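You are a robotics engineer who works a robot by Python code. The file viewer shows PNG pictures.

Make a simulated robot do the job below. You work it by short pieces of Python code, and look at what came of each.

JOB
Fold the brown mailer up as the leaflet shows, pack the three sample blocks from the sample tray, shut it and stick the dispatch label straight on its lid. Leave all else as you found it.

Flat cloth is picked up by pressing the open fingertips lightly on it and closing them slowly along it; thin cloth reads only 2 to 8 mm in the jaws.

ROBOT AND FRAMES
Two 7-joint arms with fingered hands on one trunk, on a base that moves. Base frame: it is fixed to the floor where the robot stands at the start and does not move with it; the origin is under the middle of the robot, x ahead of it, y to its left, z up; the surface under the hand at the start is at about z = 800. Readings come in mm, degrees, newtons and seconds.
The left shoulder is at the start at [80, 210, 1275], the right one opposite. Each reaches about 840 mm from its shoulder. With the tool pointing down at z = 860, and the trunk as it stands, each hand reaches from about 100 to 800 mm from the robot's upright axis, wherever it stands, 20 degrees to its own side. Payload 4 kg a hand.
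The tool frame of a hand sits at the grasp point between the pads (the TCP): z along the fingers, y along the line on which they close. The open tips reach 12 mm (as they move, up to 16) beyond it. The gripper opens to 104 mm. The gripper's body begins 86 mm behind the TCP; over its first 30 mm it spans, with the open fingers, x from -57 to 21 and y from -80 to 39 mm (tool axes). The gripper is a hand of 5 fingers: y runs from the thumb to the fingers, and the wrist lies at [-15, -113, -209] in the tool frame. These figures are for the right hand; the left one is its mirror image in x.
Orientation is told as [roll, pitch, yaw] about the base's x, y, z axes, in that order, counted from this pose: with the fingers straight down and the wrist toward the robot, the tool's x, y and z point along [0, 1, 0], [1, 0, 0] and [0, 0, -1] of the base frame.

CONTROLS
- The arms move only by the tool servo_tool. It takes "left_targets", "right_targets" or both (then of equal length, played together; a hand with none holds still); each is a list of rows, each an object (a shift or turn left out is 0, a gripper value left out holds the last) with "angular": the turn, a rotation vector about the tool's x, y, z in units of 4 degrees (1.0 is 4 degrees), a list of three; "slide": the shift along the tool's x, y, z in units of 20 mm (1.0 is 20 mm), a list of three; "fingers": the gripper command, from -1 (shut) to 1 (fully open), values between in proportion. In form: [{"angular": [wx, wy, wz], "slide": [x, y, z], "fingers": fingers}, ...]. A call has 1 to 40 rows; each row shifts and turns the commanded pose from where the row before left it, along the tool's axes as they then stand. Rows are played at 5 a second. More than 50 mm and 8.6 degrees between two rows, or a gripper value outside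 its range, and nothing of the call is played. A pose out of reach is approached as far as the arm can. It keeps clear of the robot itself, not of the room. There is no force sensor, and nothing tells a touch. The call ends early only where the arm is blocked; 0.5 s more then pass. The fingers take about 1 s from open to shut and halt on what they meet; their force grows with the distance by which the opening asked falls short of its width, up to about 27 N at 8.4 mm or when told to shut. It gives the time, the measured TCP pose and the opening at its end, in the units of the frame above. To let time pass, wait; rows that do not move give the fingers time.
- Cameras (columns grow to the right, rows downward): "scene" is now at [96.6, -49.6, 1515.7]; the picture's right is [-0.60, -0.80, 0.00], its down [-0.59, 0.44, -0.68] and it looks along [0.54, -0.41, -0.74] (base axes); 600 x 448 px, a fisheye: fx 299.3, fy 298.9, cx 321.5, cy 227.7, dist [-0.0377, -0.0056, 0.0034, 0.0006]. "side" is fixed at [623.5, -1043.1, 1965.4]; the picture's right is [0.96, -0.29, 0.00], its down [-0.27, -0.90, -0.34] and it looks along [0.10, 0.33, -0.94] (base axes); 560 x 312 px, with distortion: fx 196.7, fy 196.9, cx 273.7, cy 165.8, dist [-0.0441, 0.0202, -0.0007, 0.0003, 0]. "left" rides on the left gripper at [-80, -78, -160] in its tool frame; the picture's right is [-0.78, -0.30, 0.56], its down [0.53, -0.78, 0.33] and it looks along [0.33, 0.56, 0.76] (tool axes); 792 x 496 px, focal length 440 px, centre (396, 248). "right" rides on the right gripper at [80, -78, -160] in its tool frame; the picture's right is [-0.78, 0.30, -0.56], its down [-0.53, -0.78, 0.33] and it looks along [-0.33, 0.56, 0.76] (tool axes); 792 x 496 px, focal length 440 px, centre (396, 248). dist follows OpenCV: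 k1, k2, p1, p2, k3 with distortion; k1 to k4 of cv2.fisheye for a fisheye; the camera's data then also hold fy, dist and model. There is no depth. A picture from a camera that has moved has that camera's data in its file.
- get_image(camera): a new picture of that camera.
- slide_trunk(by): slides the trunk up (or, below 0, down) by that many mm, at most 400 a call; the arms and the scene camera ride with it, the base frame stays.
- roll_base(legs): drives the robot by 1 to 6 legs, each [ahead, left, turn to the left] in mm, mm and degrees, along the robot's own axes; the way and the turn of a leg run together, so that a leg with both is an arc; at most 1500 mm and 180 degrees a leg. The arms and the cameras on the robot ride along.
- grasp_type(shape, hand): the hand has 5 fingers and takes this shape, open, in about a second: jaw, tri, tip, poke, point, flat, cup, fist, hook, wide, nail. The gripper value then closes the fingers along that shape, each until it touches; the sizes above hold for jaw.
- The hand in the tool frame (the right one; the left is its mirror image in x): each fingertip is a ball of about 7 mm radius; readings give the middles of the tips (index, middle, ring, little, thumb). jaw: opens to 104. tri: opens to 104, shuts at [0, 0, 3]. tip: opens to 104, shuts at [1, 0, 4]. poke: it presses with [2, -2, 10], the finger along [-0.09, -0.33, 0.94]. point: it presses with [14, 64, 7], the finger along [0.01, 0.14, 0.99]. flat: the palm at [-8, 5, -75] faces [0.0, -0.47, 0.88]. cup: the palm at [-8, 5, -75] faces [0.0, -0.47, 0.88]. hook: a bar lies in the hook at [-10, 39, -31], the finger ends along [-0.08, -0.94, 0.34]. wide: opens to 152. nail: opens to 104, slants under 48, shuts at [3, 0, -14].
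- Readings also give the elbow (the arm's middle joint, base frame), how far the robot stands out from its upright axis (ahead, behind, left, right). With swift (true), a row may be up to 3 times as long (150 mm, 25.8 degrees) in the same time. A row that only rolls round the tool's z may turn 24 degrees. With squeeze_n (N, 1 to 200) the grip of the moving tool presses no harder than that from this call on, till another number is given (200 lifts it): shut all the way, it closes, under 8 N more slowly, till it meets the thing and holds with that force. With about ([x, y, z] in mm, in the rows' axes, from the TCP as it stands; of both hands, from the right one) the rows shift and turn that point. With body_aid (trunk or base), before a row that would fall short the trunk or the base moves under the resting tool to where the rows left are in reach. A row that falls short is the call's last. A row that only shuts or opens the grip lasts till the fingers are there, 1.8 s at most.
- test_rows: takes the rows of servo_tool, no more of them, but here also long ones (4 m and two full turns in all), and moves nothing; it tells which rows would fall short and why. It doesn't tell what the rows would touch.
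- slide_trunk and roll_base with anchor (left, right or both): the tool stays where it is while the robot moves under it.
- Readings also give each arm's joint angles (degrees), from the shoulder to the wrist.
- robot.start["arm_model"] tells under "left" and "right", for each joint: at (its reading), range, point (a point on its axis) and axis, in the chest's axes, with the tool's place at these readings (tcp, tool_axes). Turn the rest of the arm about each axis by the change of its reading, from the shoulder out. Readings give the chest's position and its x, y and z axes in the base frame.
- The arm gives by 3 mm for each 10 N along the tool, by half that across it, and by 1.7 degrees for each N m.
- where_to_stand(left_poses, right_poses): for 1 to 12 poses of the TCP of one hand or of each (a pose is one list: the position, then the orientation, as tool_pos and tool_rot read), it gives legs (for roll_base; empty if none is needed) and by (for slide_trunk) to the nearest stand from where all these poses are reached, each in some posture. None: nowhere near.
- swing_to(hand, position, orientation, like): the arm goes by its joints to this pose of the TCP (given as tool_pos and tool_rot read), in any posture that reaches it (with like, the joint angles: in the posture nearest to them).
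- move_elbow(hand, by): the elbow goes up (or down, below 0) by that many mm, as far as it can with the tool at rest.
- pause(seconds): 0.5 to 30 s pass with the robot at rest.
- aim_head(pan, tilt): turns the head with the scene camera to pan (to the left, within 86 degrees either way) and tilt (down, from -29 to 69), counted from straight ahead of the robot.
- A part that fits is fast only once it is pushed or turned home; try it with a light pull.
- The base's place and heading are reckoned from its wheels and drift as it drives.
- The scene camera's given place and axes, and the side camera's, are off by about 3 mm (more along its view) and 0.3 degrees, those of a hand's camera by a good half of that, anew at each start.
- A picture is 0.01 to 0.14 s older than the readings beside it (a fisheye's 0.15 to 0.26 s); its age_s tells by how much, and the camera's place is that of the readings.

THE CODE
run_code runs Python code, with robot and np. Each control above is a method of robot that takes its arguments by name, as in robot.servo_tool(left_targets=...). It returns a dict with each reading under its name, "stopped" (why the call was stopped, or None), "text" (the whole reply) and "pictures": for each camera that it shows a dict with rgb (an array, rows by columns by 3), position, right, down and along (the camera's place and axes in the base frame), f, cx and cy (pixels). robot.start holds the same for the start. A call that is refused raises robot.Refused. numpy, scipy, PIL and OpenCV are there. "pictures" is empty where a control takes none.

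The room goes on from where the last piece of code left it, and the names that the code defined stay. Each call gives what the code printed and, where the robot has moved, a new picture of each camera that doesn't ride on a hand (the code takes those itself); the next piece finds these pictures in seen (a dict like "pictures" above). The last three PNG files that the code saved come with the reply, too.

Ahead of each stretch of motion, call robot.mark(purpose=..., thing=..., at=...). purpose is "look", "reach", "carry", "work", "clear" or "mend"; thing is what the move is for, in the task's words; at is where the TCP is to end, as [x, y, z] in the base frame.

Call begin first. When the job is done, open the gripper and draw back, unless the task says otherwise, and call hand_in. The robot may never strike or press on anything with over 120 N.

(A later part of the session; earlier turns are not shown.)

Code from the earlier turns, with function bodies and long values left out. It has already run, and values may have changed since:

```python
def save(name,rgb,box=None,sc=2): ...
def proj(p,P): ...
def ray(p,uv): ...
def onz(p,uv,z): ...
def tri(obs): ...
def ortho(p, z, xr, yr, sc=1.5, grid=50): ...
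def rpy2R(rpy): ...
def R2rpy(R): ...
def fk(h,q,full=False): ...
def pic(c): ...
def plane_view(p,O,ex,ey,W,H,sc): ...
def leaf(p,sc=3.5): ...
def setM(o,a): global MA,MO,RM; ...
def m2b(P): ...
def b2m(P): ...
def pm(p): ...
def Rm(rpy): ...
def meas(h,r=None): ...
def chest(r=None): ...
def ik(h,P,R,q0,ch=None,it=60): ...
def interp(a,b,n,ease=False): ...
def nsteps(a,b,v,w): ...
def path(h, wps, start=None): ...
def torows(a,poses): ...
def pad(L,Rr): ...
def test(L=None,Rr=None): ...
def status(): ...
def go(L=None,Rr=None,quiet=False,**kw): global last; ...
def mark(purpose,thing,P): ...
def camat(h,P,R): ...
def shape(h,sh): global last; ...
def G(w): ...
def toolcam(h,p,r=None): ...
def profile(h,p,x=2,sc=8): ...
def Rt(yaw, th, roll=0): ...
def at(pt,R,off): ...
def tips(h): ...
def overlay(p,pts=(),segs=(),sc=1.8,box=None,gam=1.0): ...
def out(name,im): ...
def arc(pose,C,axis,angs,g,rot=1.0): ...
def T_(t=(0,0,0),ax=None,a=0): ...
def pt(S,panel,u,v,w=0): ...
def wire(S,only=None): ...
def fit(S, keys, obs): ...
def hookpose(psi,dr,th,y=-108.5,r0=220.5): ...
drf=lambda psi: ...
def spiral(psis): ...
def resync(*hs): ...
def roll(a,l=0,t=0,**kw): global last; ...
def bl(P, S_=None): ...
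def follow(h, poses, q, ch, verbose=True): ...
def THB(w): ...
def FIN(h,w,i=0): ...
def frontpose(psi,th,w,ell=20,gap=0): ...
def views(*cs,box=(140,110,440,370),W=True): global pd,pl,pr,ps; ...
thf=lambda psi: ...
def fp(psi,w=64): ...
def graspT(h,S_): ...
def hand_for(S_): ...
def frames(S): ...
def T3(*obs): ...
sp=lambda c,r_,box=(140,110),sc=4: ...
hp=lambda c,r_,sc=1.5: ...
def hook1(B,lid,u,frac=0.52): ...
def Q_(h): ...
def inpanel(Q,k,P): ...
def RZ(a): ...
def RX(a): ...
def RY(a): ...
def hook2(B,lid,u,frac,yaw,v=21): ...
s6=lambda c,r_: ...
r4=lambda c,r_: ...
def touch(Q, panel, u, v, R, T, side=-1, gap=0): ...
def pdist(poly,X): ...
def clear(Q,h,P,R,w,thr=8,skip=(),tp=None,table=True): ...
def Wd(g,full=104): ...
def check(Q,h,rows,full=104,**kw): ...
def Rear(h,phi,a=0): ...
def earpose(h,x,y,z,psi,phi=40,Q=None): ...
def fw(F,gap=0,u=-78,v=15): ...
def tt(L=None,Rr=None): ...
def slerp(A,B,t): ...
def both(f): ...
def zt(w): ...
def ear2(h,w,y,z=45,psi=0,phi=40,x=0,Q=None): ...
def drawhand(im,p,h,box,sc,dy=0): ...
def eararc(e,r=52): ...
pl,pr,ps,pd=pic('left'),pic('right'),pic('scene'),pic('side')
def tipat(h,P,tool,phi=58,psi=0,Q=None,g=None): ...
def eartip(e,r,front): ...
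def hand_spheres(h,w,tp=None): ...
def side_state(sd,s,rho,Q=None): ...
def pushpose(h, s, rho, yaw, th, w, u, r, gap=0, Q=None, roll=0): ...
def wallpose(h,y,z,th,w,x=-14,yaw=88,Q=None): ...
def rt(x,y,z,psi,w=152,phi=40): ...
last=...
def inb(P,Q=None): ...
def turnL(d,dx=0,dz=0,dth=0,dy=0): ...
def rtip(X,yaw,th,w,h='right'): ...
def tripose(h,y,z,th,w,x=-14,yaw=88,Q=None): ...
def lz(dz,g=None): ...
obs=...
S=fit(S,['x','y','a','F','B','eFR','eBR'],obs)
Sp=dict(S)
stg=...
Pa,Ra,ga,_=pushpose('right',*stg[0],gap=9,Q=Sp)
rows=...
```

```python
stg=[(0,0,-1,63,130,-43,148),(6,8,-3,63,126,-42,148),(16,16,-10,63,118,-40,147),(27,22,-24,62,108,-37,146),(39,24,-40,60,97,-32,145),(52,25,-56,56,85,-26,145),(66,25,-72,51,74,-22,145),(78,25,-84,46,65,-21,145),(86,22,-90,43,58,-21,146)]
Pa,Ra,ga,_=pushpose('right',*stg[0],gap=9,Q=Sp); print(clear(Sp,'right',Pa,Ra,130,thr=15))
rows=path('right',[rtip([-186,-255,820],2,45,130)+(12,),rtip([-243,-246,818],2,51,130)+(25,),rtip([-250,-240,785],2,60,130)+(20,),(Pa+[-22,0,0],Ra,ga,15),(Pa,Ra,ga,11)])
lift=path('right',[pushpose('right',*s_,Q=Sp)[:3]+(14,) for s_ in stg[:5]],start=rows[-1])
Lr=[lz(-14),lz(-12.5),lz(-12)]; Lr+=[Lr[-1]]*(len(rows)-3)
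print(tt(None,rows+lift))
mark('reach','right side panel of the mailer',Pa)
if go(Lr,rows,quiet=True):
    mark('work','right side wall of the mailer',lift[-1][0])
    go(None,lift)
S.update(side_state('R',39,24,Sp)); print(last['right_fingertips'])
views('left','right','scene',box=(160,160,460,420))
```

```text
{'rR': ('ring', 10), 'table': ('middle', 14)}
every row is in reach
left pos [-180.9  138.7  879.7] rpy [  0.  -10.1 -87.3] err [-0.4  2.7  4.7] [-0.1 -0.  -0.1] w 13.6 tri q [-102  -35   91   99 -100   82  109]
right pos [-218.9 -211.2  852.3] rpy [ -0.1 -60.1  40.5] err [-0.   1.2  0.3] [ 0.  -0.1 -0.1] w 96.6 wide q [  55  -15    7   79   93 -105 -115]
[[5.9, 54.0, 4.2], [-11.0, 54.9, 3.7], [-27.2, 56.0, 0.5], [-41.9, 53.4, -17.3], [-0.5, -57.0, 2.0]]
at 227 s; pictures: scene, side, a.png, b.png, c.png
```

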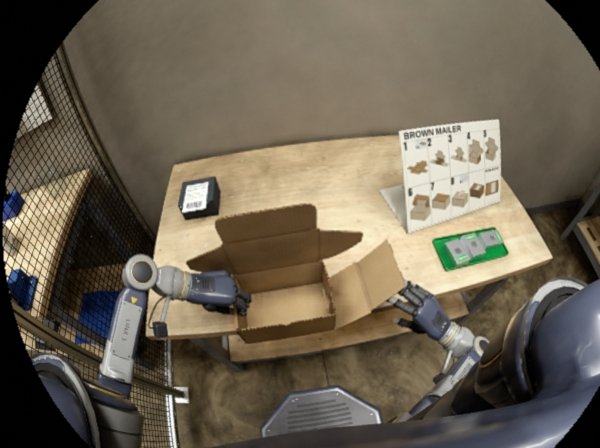

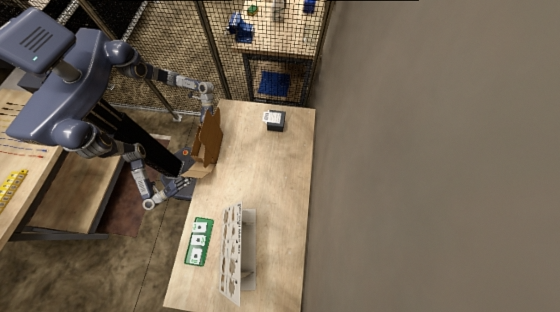

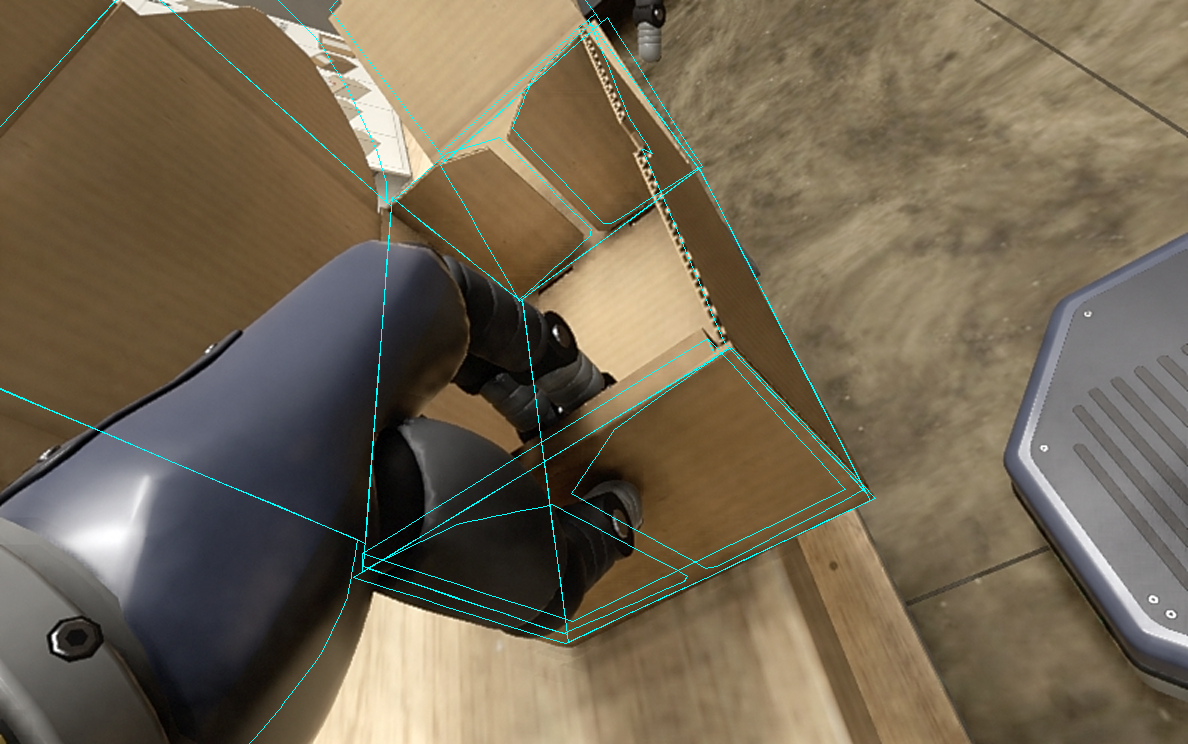

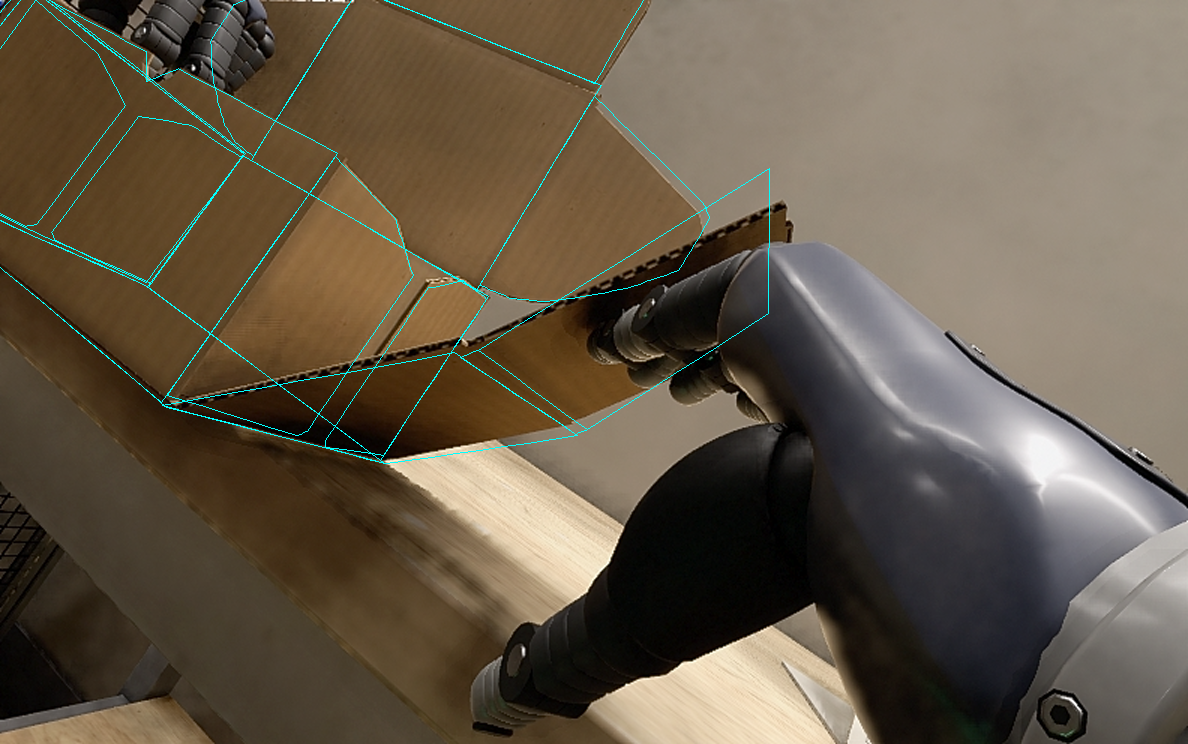

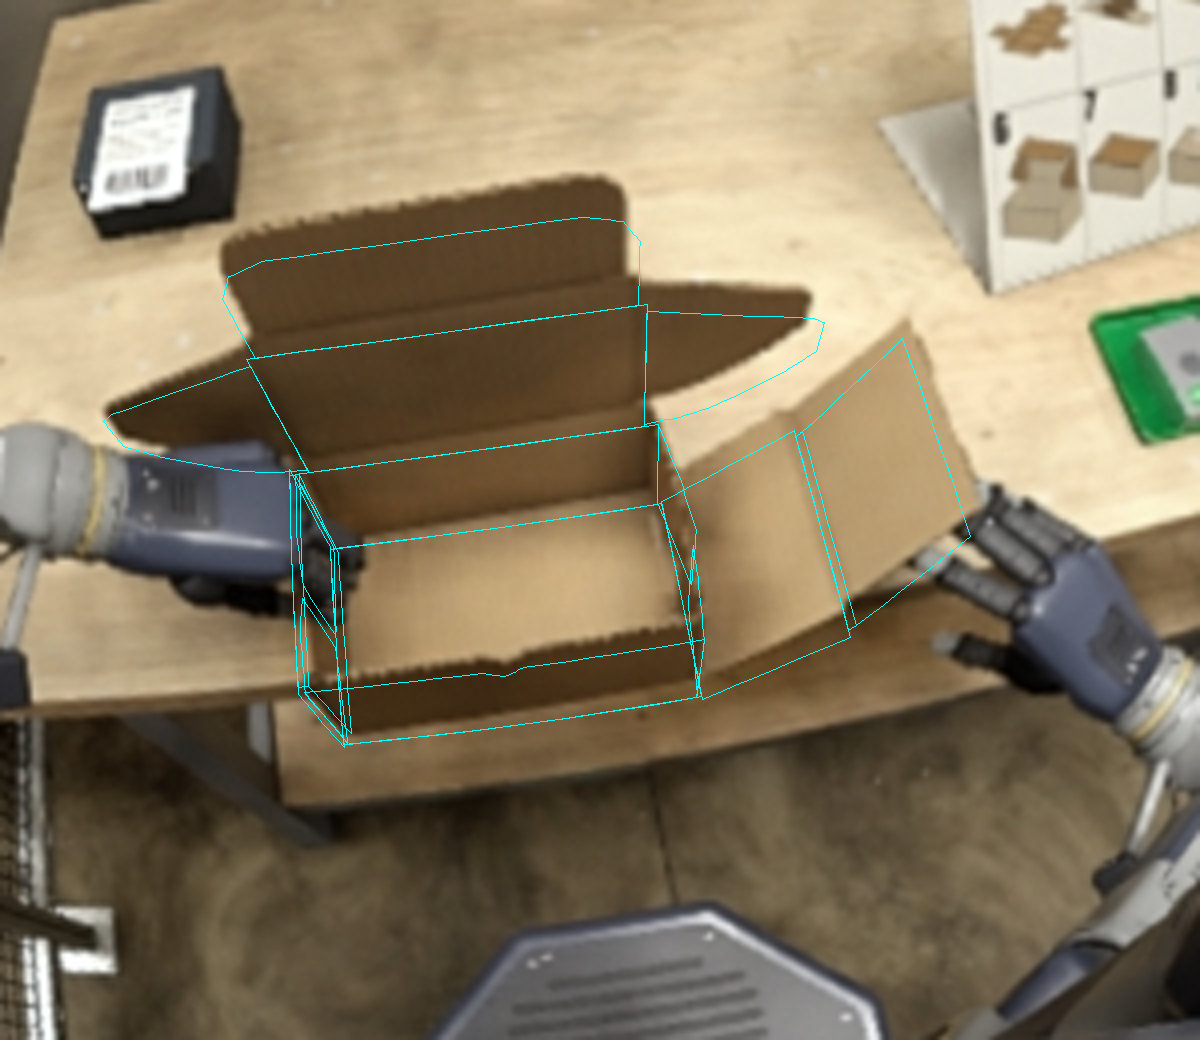

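```python
Sp['a']+=0.7; Sp['x']+=1
lift=path('right',[pushpose('right',*s_,Q=Sp)[:3]+(14,) for s_ in stg[5:]])
print(len(lift),tt(None,lift))
mark('work','right side wall of the mailer',lift[-1][0])
go(None,lift)
S.update(side_state('R',88,22,Sp)); print(last['right_fingertips'])
views('left','right','scene',box=(160,160,460,420))
```

```text
11 every row is in reach
left pos [-180.8  138.6  879.7] rpy [  0.  -10.1 -87.3] err [-0.4  2.6  4.7] [-0.1 -0.  -0.1] w 13.6 tri q [-102  -35   91   99 -100   82  109]
right pos [-178.1 -112.5  925.4] rpy [  0.2 -43.4  91.1] err [ 2.2 -0.6 -0.2] [0.4 0.2 0.1] w 56.4 wide q [  33   11  -12   84   84 -113  -89]
[[6.7, 37.3, 3.9], [-11.4, 36.3, 4.0], [-28.7, 38.0, -0.4], [-42.7, 39.8, -12.2], [0.9, -35.9, 2.7]]
at 230 s; pictures: scene, side, a.png, b.png, c.png
```

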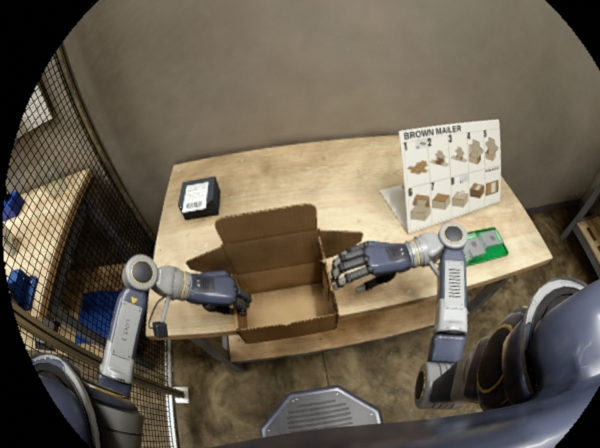

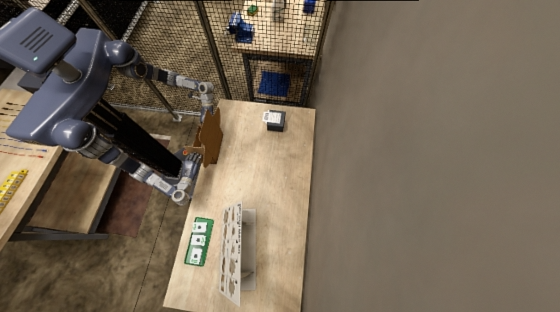

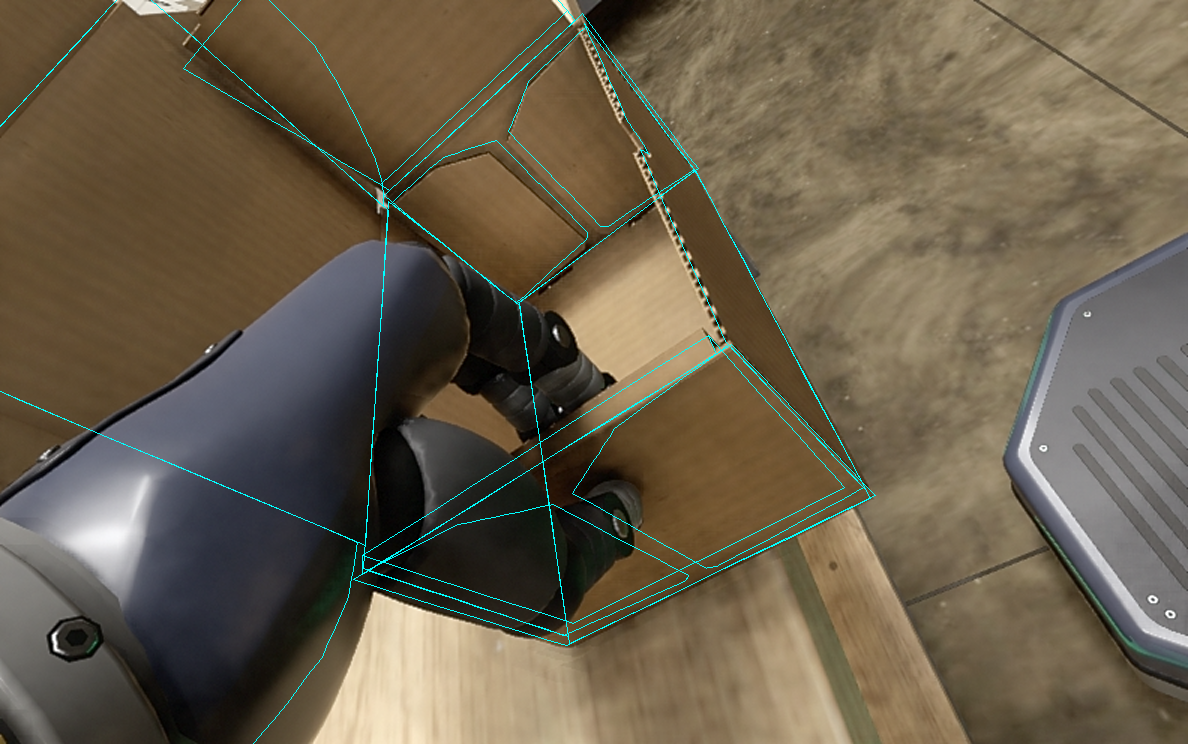

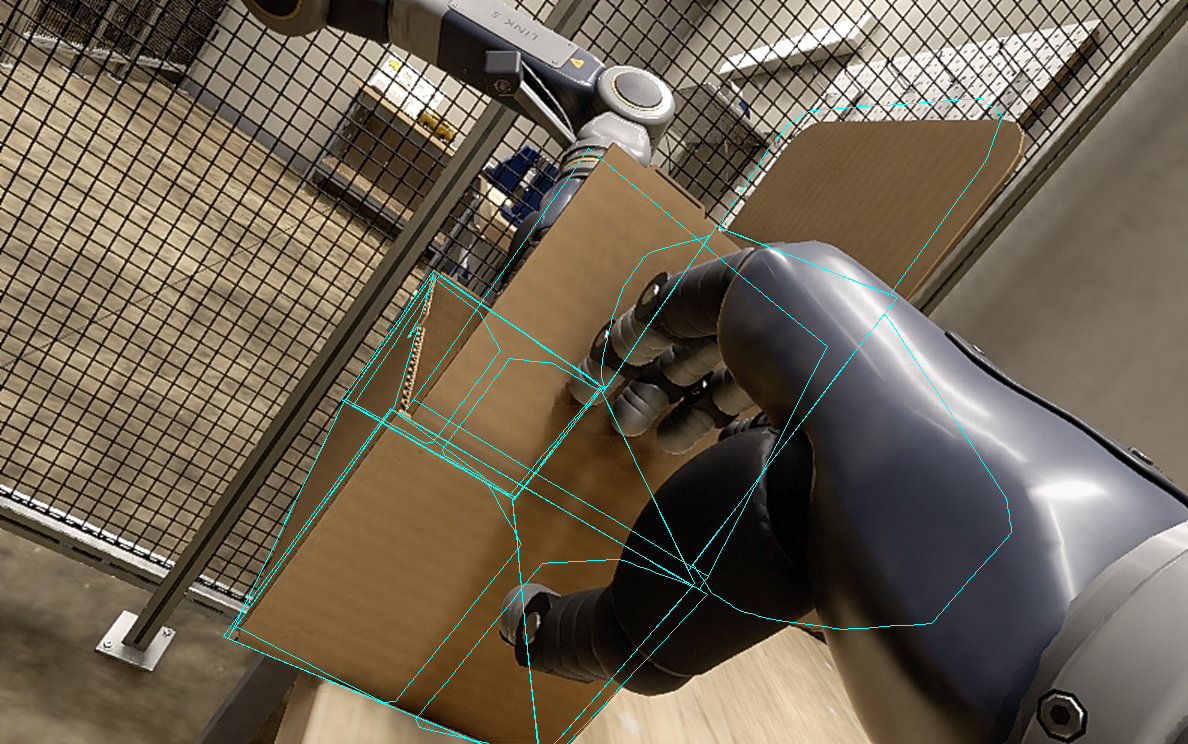

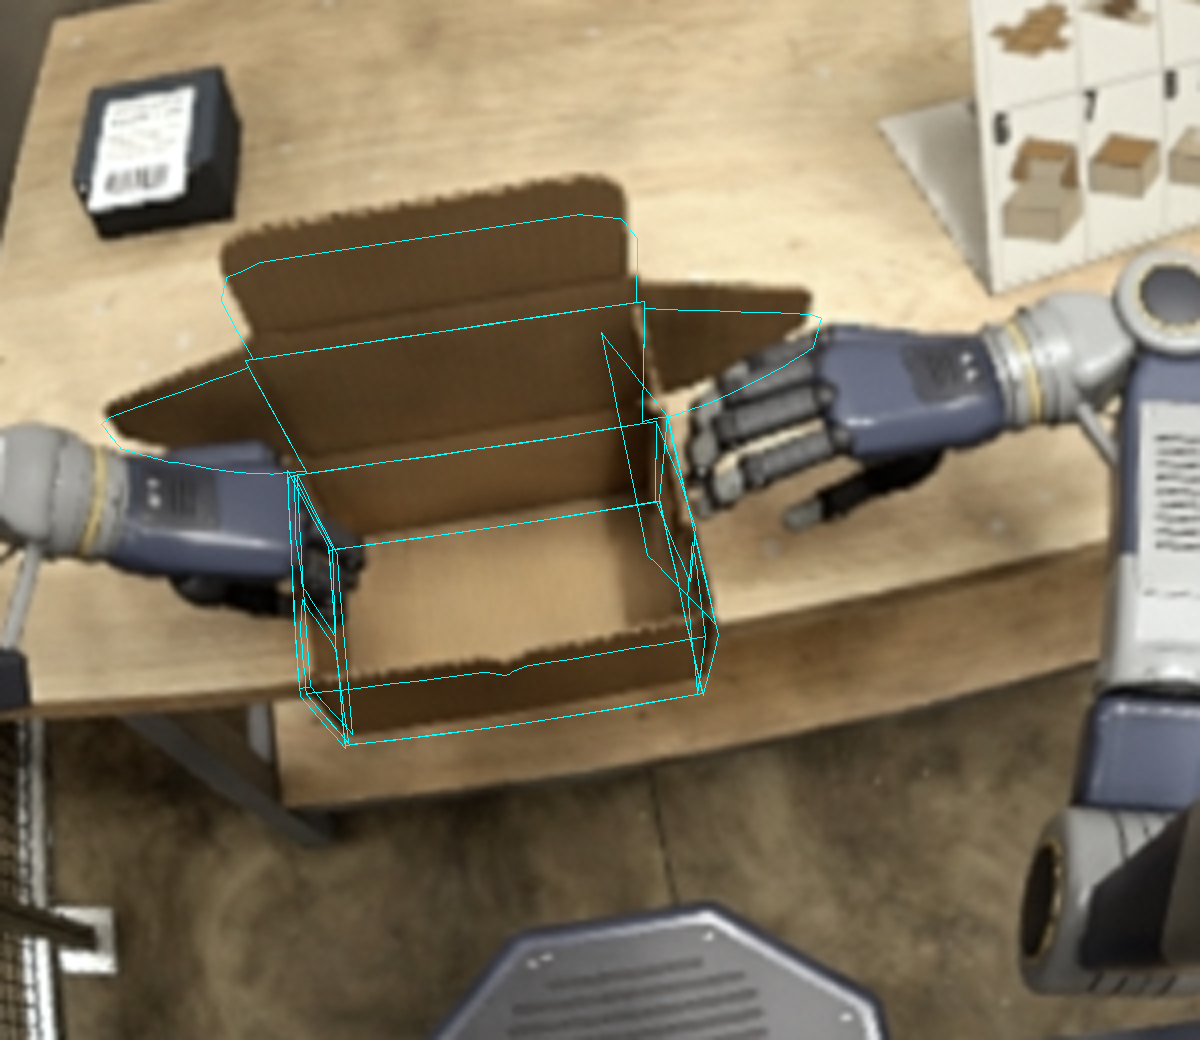

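```python
obs=[(pl,'sL',(-68.3,104),hp(727,346)),(pl,'sL',(-68.3,0),hp(870,496)),(pl,'F',(-102.5,-105),hp(580,26)),(pl,'B',(102.5,-105),hp(384,205)),(pl,'eBR',(85,-62.5),hp(489,152)),(pl,'eFR',(-85,-62.5),hp(508,136)),(pl,'rR',(61,-101.5),hp(184,44)),
(pr,'sR',(-68.3,0),hp(235,640)),(pr,'sR',(-68.3,-104),hp(394,411)),(pr,'rR',(-61,-101.5),hp(613,144)),(pr,'F',(-102.5,105),hp(436,272))]
S.update(tR=6,rR=6)
S=fit(S,['x','y','a','F','B','eFR','eBR','sR','rR'],obs)
print(inpanel(S,'rR',tips('right')).round(1))
Sp=dict(S)
ro=[(30,42,56,144),(50,38,54,144),(70,33,50,145),(90,28,46,146),(112,22,44,147),(133,15,42,148)]
wp=[pushpose('right',90,rho,-88,th,w,-20,r_,Q=Sp) for rho,th,w,r_ in ro]
for P,R,g,Q in wp: print(P.round(),clear(Q,'right',P,R,Wd(g,152),thr=9))
rows=path('right',[w_[:3]+(8,2) for w_ in wp]); print(len(rows),tt(None,rows))
```

```text
{'x': -166.2, 'y': 29.4, 'a': 1.4, 'F': 89.5, 'B': 89.1, 'eFR': 86.4, 'eBR': 89.5, 'sR': 87.1, 'rR': 6.8} res [-0.6  0.3  0.7  0.5  0.7 -0.  -0.9  1.1  1.2 -0.2 -1.7  0.1 -2.6  0.1
 -3.9 -0.7  1.3  2.   0.  -1.3 -1.2  2.1]
[[-22.  -36.   -5.2]
 [ -3.9 -35.1  -5.7]
 [ 13.4 -39.   -8.3]
 [ 27.4 -47.5 -16.7]
 [-16.5  22.  -49.8]]
[-178.  -97.  924.] {'rR': ('index', 1)}
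[-179.  -86.  921.] {'rR': ('index', 0)}
[-179.  -75.  915.] {'rR': ('index', 0)}
[-179.  -68.  907.] {'eFR': ('thumb', 6), 'sR': ('thumb', 6), 'rR': ('index', 0)}
[-179.  -65.  895.] {'eFR': ('thumb', 4), 'sR': ('thumb', 5), 'rR': ('middle', -1)}
[-179.  -68.  884.] {'eFR': ('thumb', 8), 'sR': ('thumb', 8), 'rR': ('middle', 0)}
12 every row is in reach
at 230 s; pictures: scene, side
```

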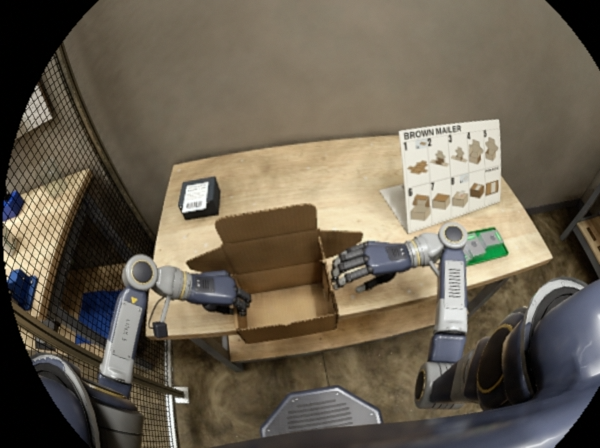

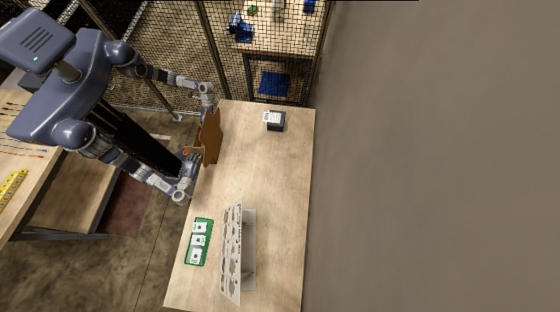

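```python
mark('work','right roll-over panel of the mailer',rows[-1][0])
go(None,rows)
S.update(side_state('R',90,133,Sp)); print(last['right_fingertips']); print(inb(tips('right')).round(1))
views('left','right',W=False); out('c.png',overlay(pr,sc=5,box=(210,200,450,400),gam=.7))
```

```text
left pos [-180.8  138.6  879.6] rpy [  0.  -10.1 -87.3] err [-0.4  2.6  4.6] [-0.1 -0.  -0.1] w 13.6 tri q [-102  -35   91   99 -100   82  109]
right pos [-178.7  -67.5  886.2] rpy [ -0.1 -15.4  89.4] err [0.2 0.6 2. ] [ 0.4 -0.1 -0.1] w 41.5 wide q [  24    8  -20   99   57 -101  -78]
[[5.9, 28.0, 3.9], [-10.9, 28.7, 3.5], [-27.2, 29.4, 0.1], [-43.5, 31.5, -11.8], [-0.1, -28.6, 3.3]]
[[ -19.8  -68.3   87.9]
 [  -3.   -68.4   88.5]
 [  13.3  -69.2   92. ]
 [  29.5  -70.9  104. ]
 [ -15.8 -123.2   73.4]]
at 233 s; pictures: scene, side, a.png, b.png, c.png
```

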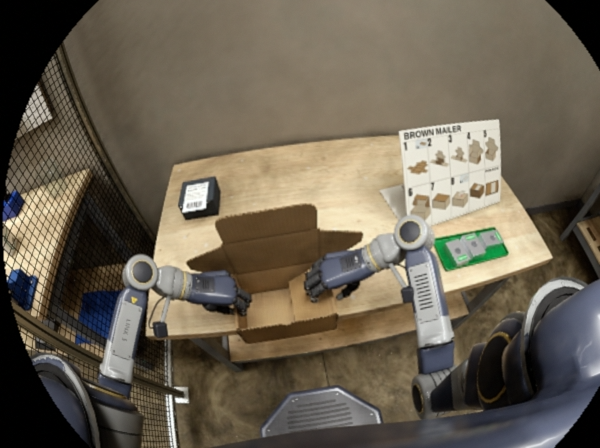

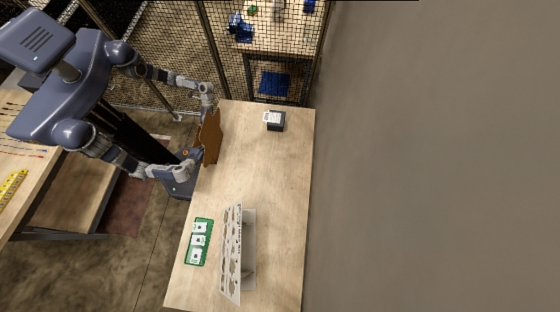

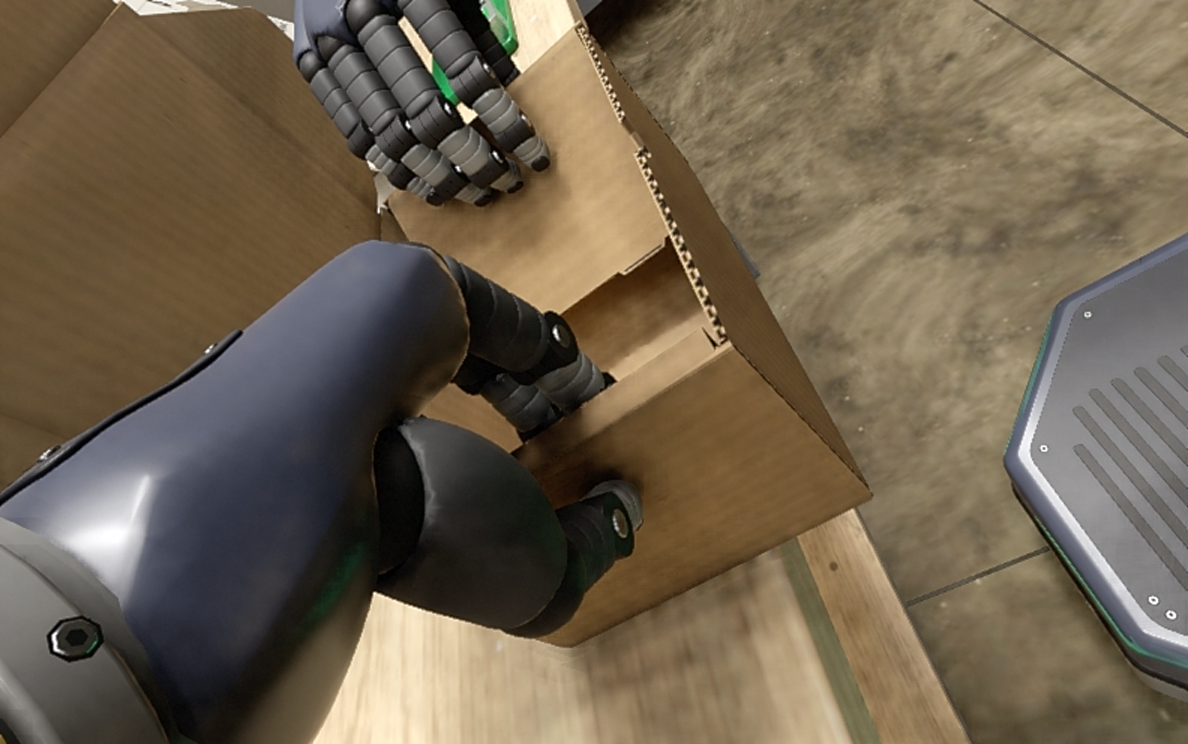

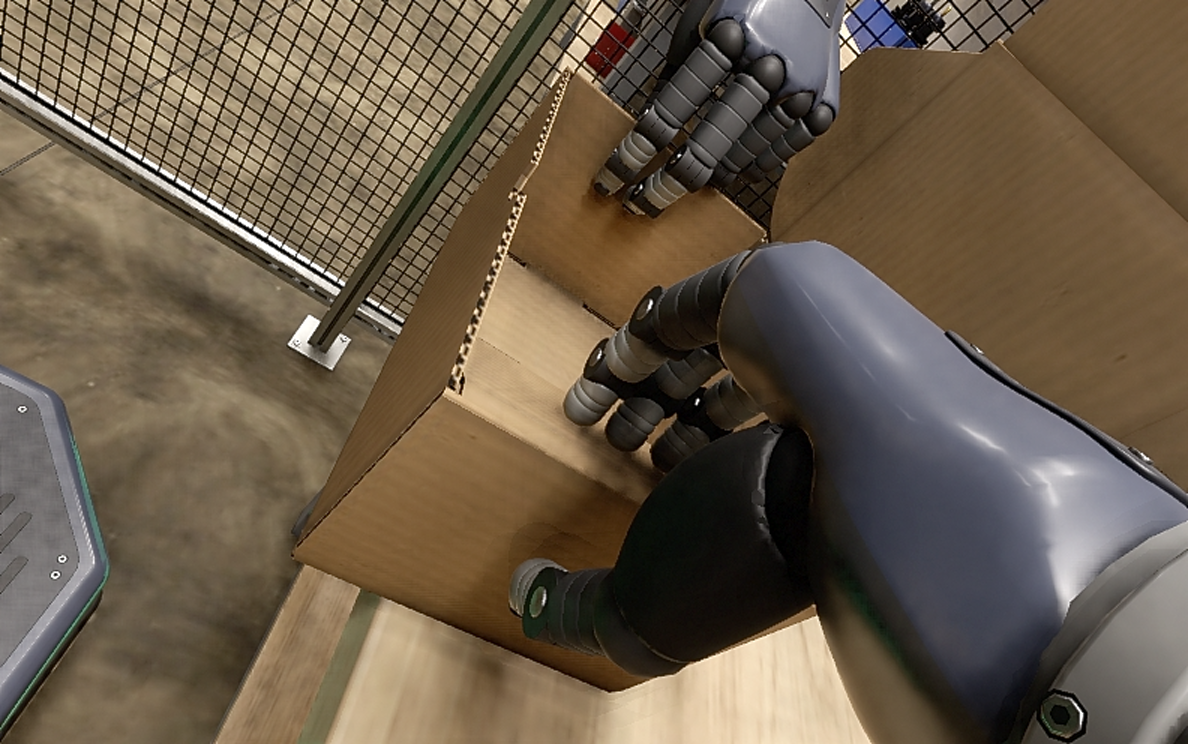

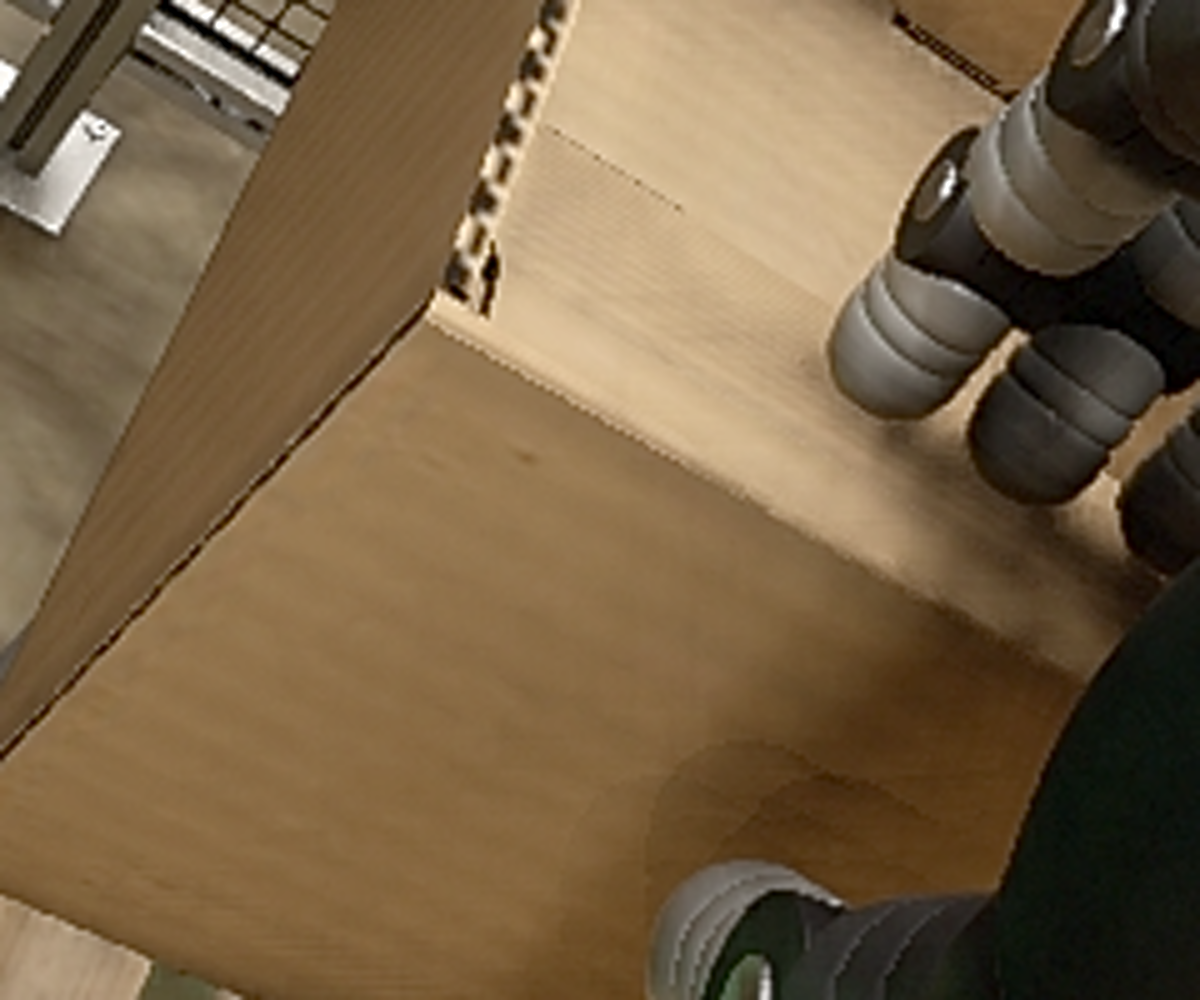

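```python
out('a.png',overlay(pr,sc=12,box=(330,150,430,230),gam=.6)); out('b.png',overlay(pl,sc=12,box=(375,140,475,220),gam=.7)); out('c.png',overlay(pr,sc=6,box=(350,20,550,180),gam=.7))
keep={'pl233':pl,'pr233':pr}
```

```text
at 233 s; pictures: a.png, b.png, c.png
```

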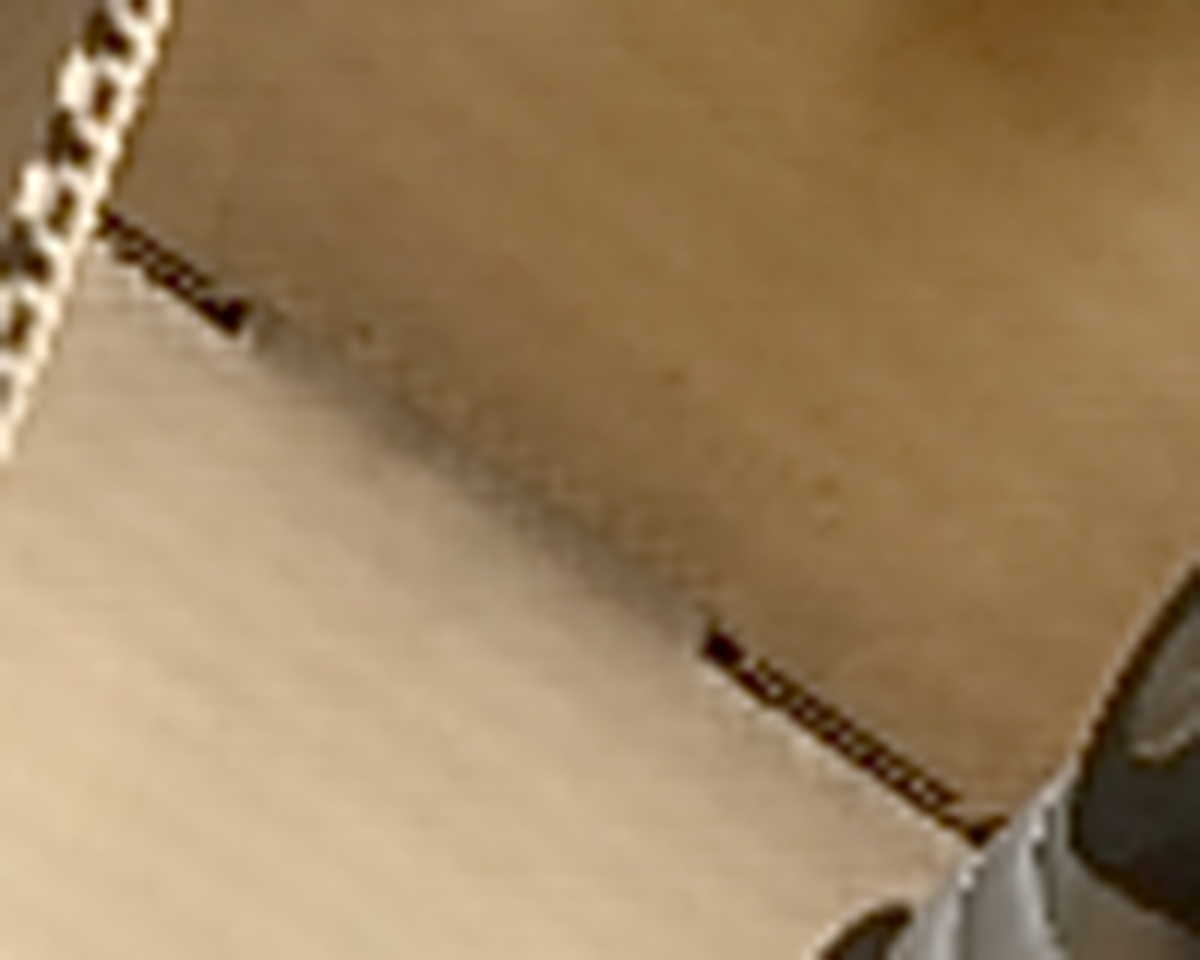

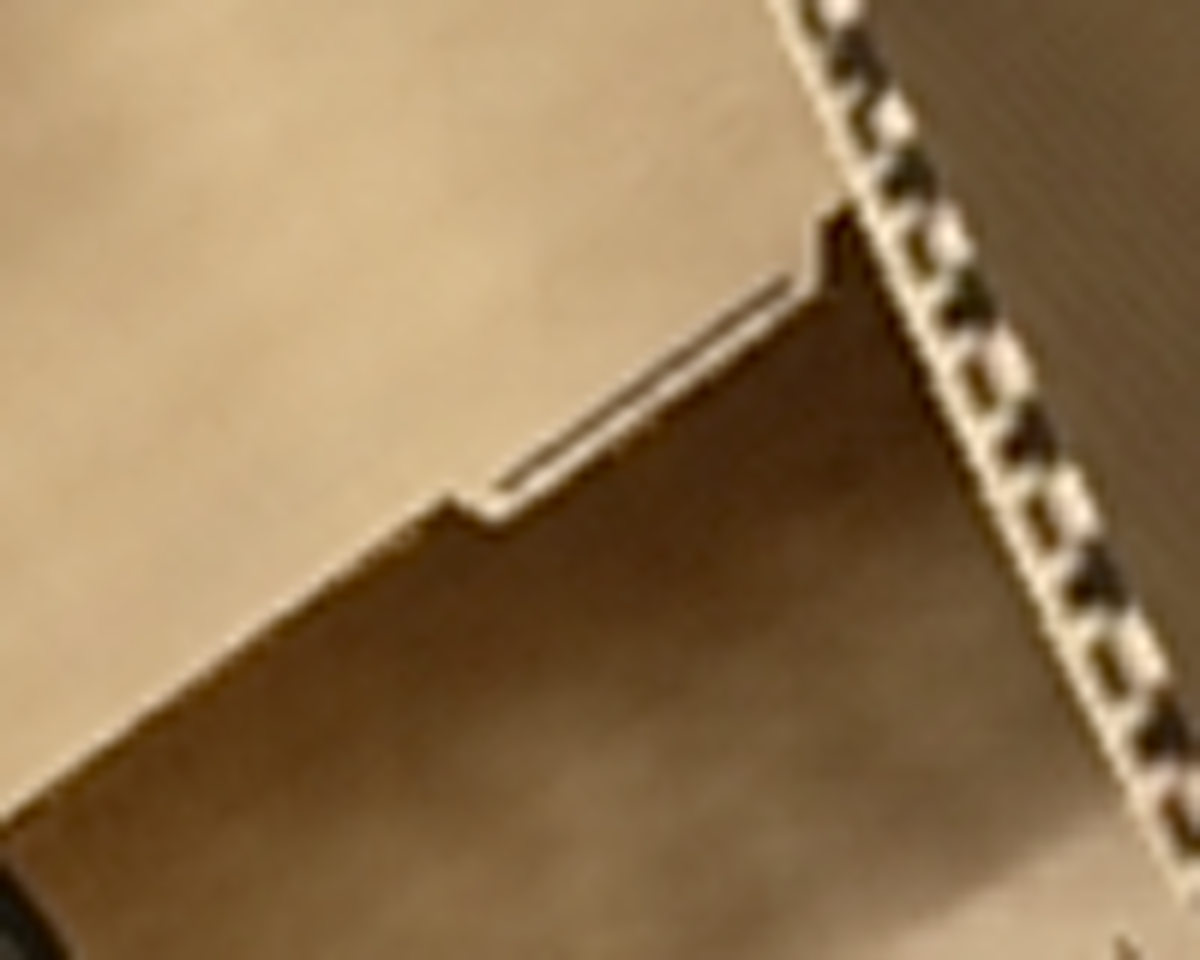

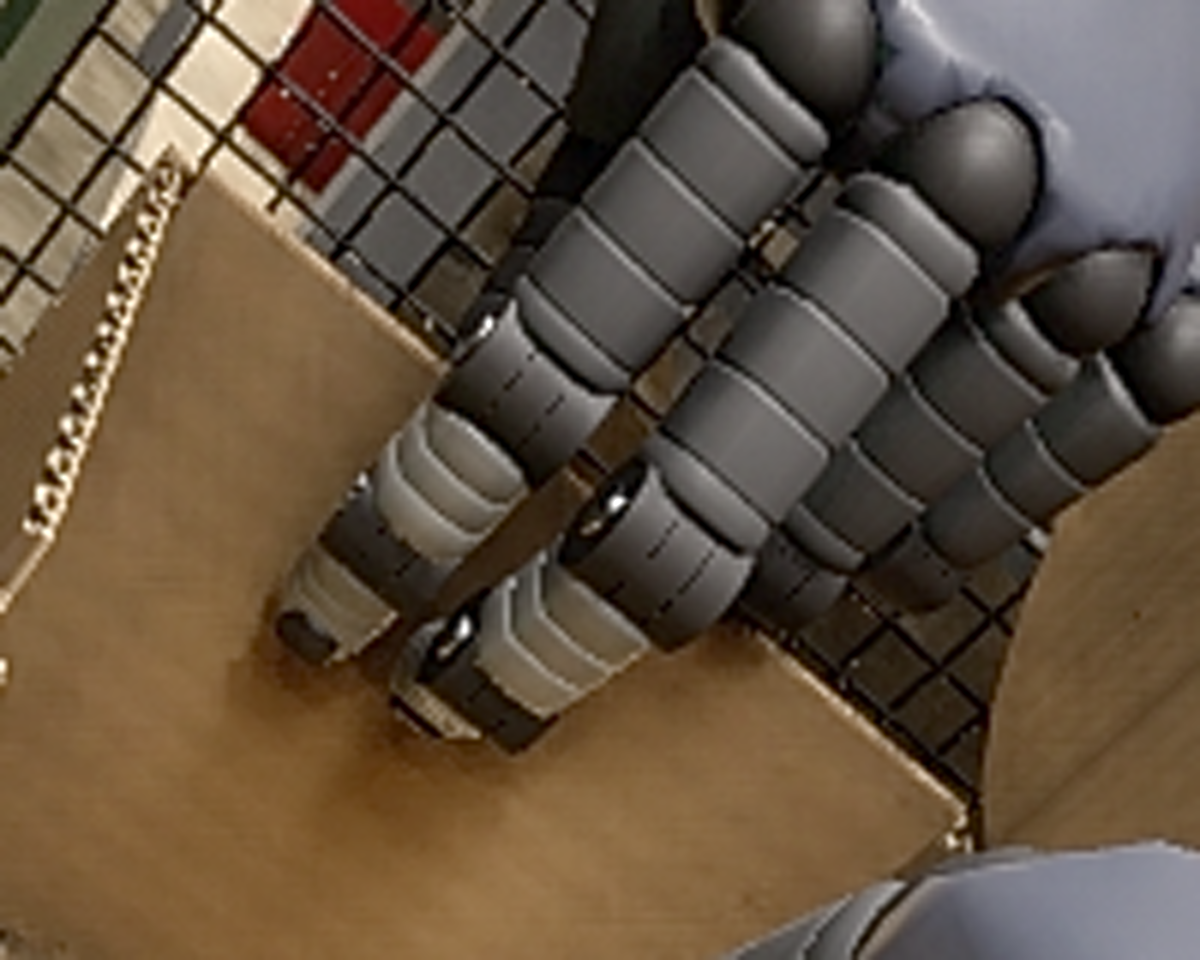

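```python
S.update(side_state('R',90,133,Sp))
wp=[wallpose('right',97,77,13,34)+(4,2),wallpose('right',98,73,12,26)+(4,2),wallpose('right',99,70,11,19)+(4,2)]
rows=path('right',wp); print(len(rows),tt(None,rows))
mark('work','right roll-over panel of the mailer',rows[-1][0])
go(None,rows)
print(last['right_fingertips']); print(inb(tips('right')).round(1))
views('left',W=False); out('b.png',overlay(pl,sc=8,box=(330,100,480,230),gam=.7)); out('c.png',overlay(pr,sc=5,box=(210,180,450,380),gam=.7))
```

```text
6 every row is in reach
left pos [-181.   138.5  879.6] rpy [  0.2 -10.1 -87.4] err [-0.6  2.5  4.6] [-0.1 -0.2 -0.1] w 14.2 tri q [-102  -35   91   99 -100   82  109]
right pos [-177.4  -69.2  871.2] rpy [  0.1 -11.5  89.5] err [0.5 1.2 0.2] [0.5 0.1 0.1] w 29.7 wide q [  23    8  -22   98   52 -100  -78]
[[5.7, 19.9, 3.2], [-11.0, 21.1, 2.4], [-26.4, 22.1, 0.1], [-43.3, 19.4, -12.5], [1.6, -14.2, 1.2]]
[[ -18.7  -78.    70. ]
 [  -1.9  -77.5   71. ]
 [  13.5  -77.5   73.5]
 [  30.2  -83.2   85.2]
 [ -15.7 -111.9   65.2]]
at 235 s; pictures: scene, side, a.png, b.png, c.png
```

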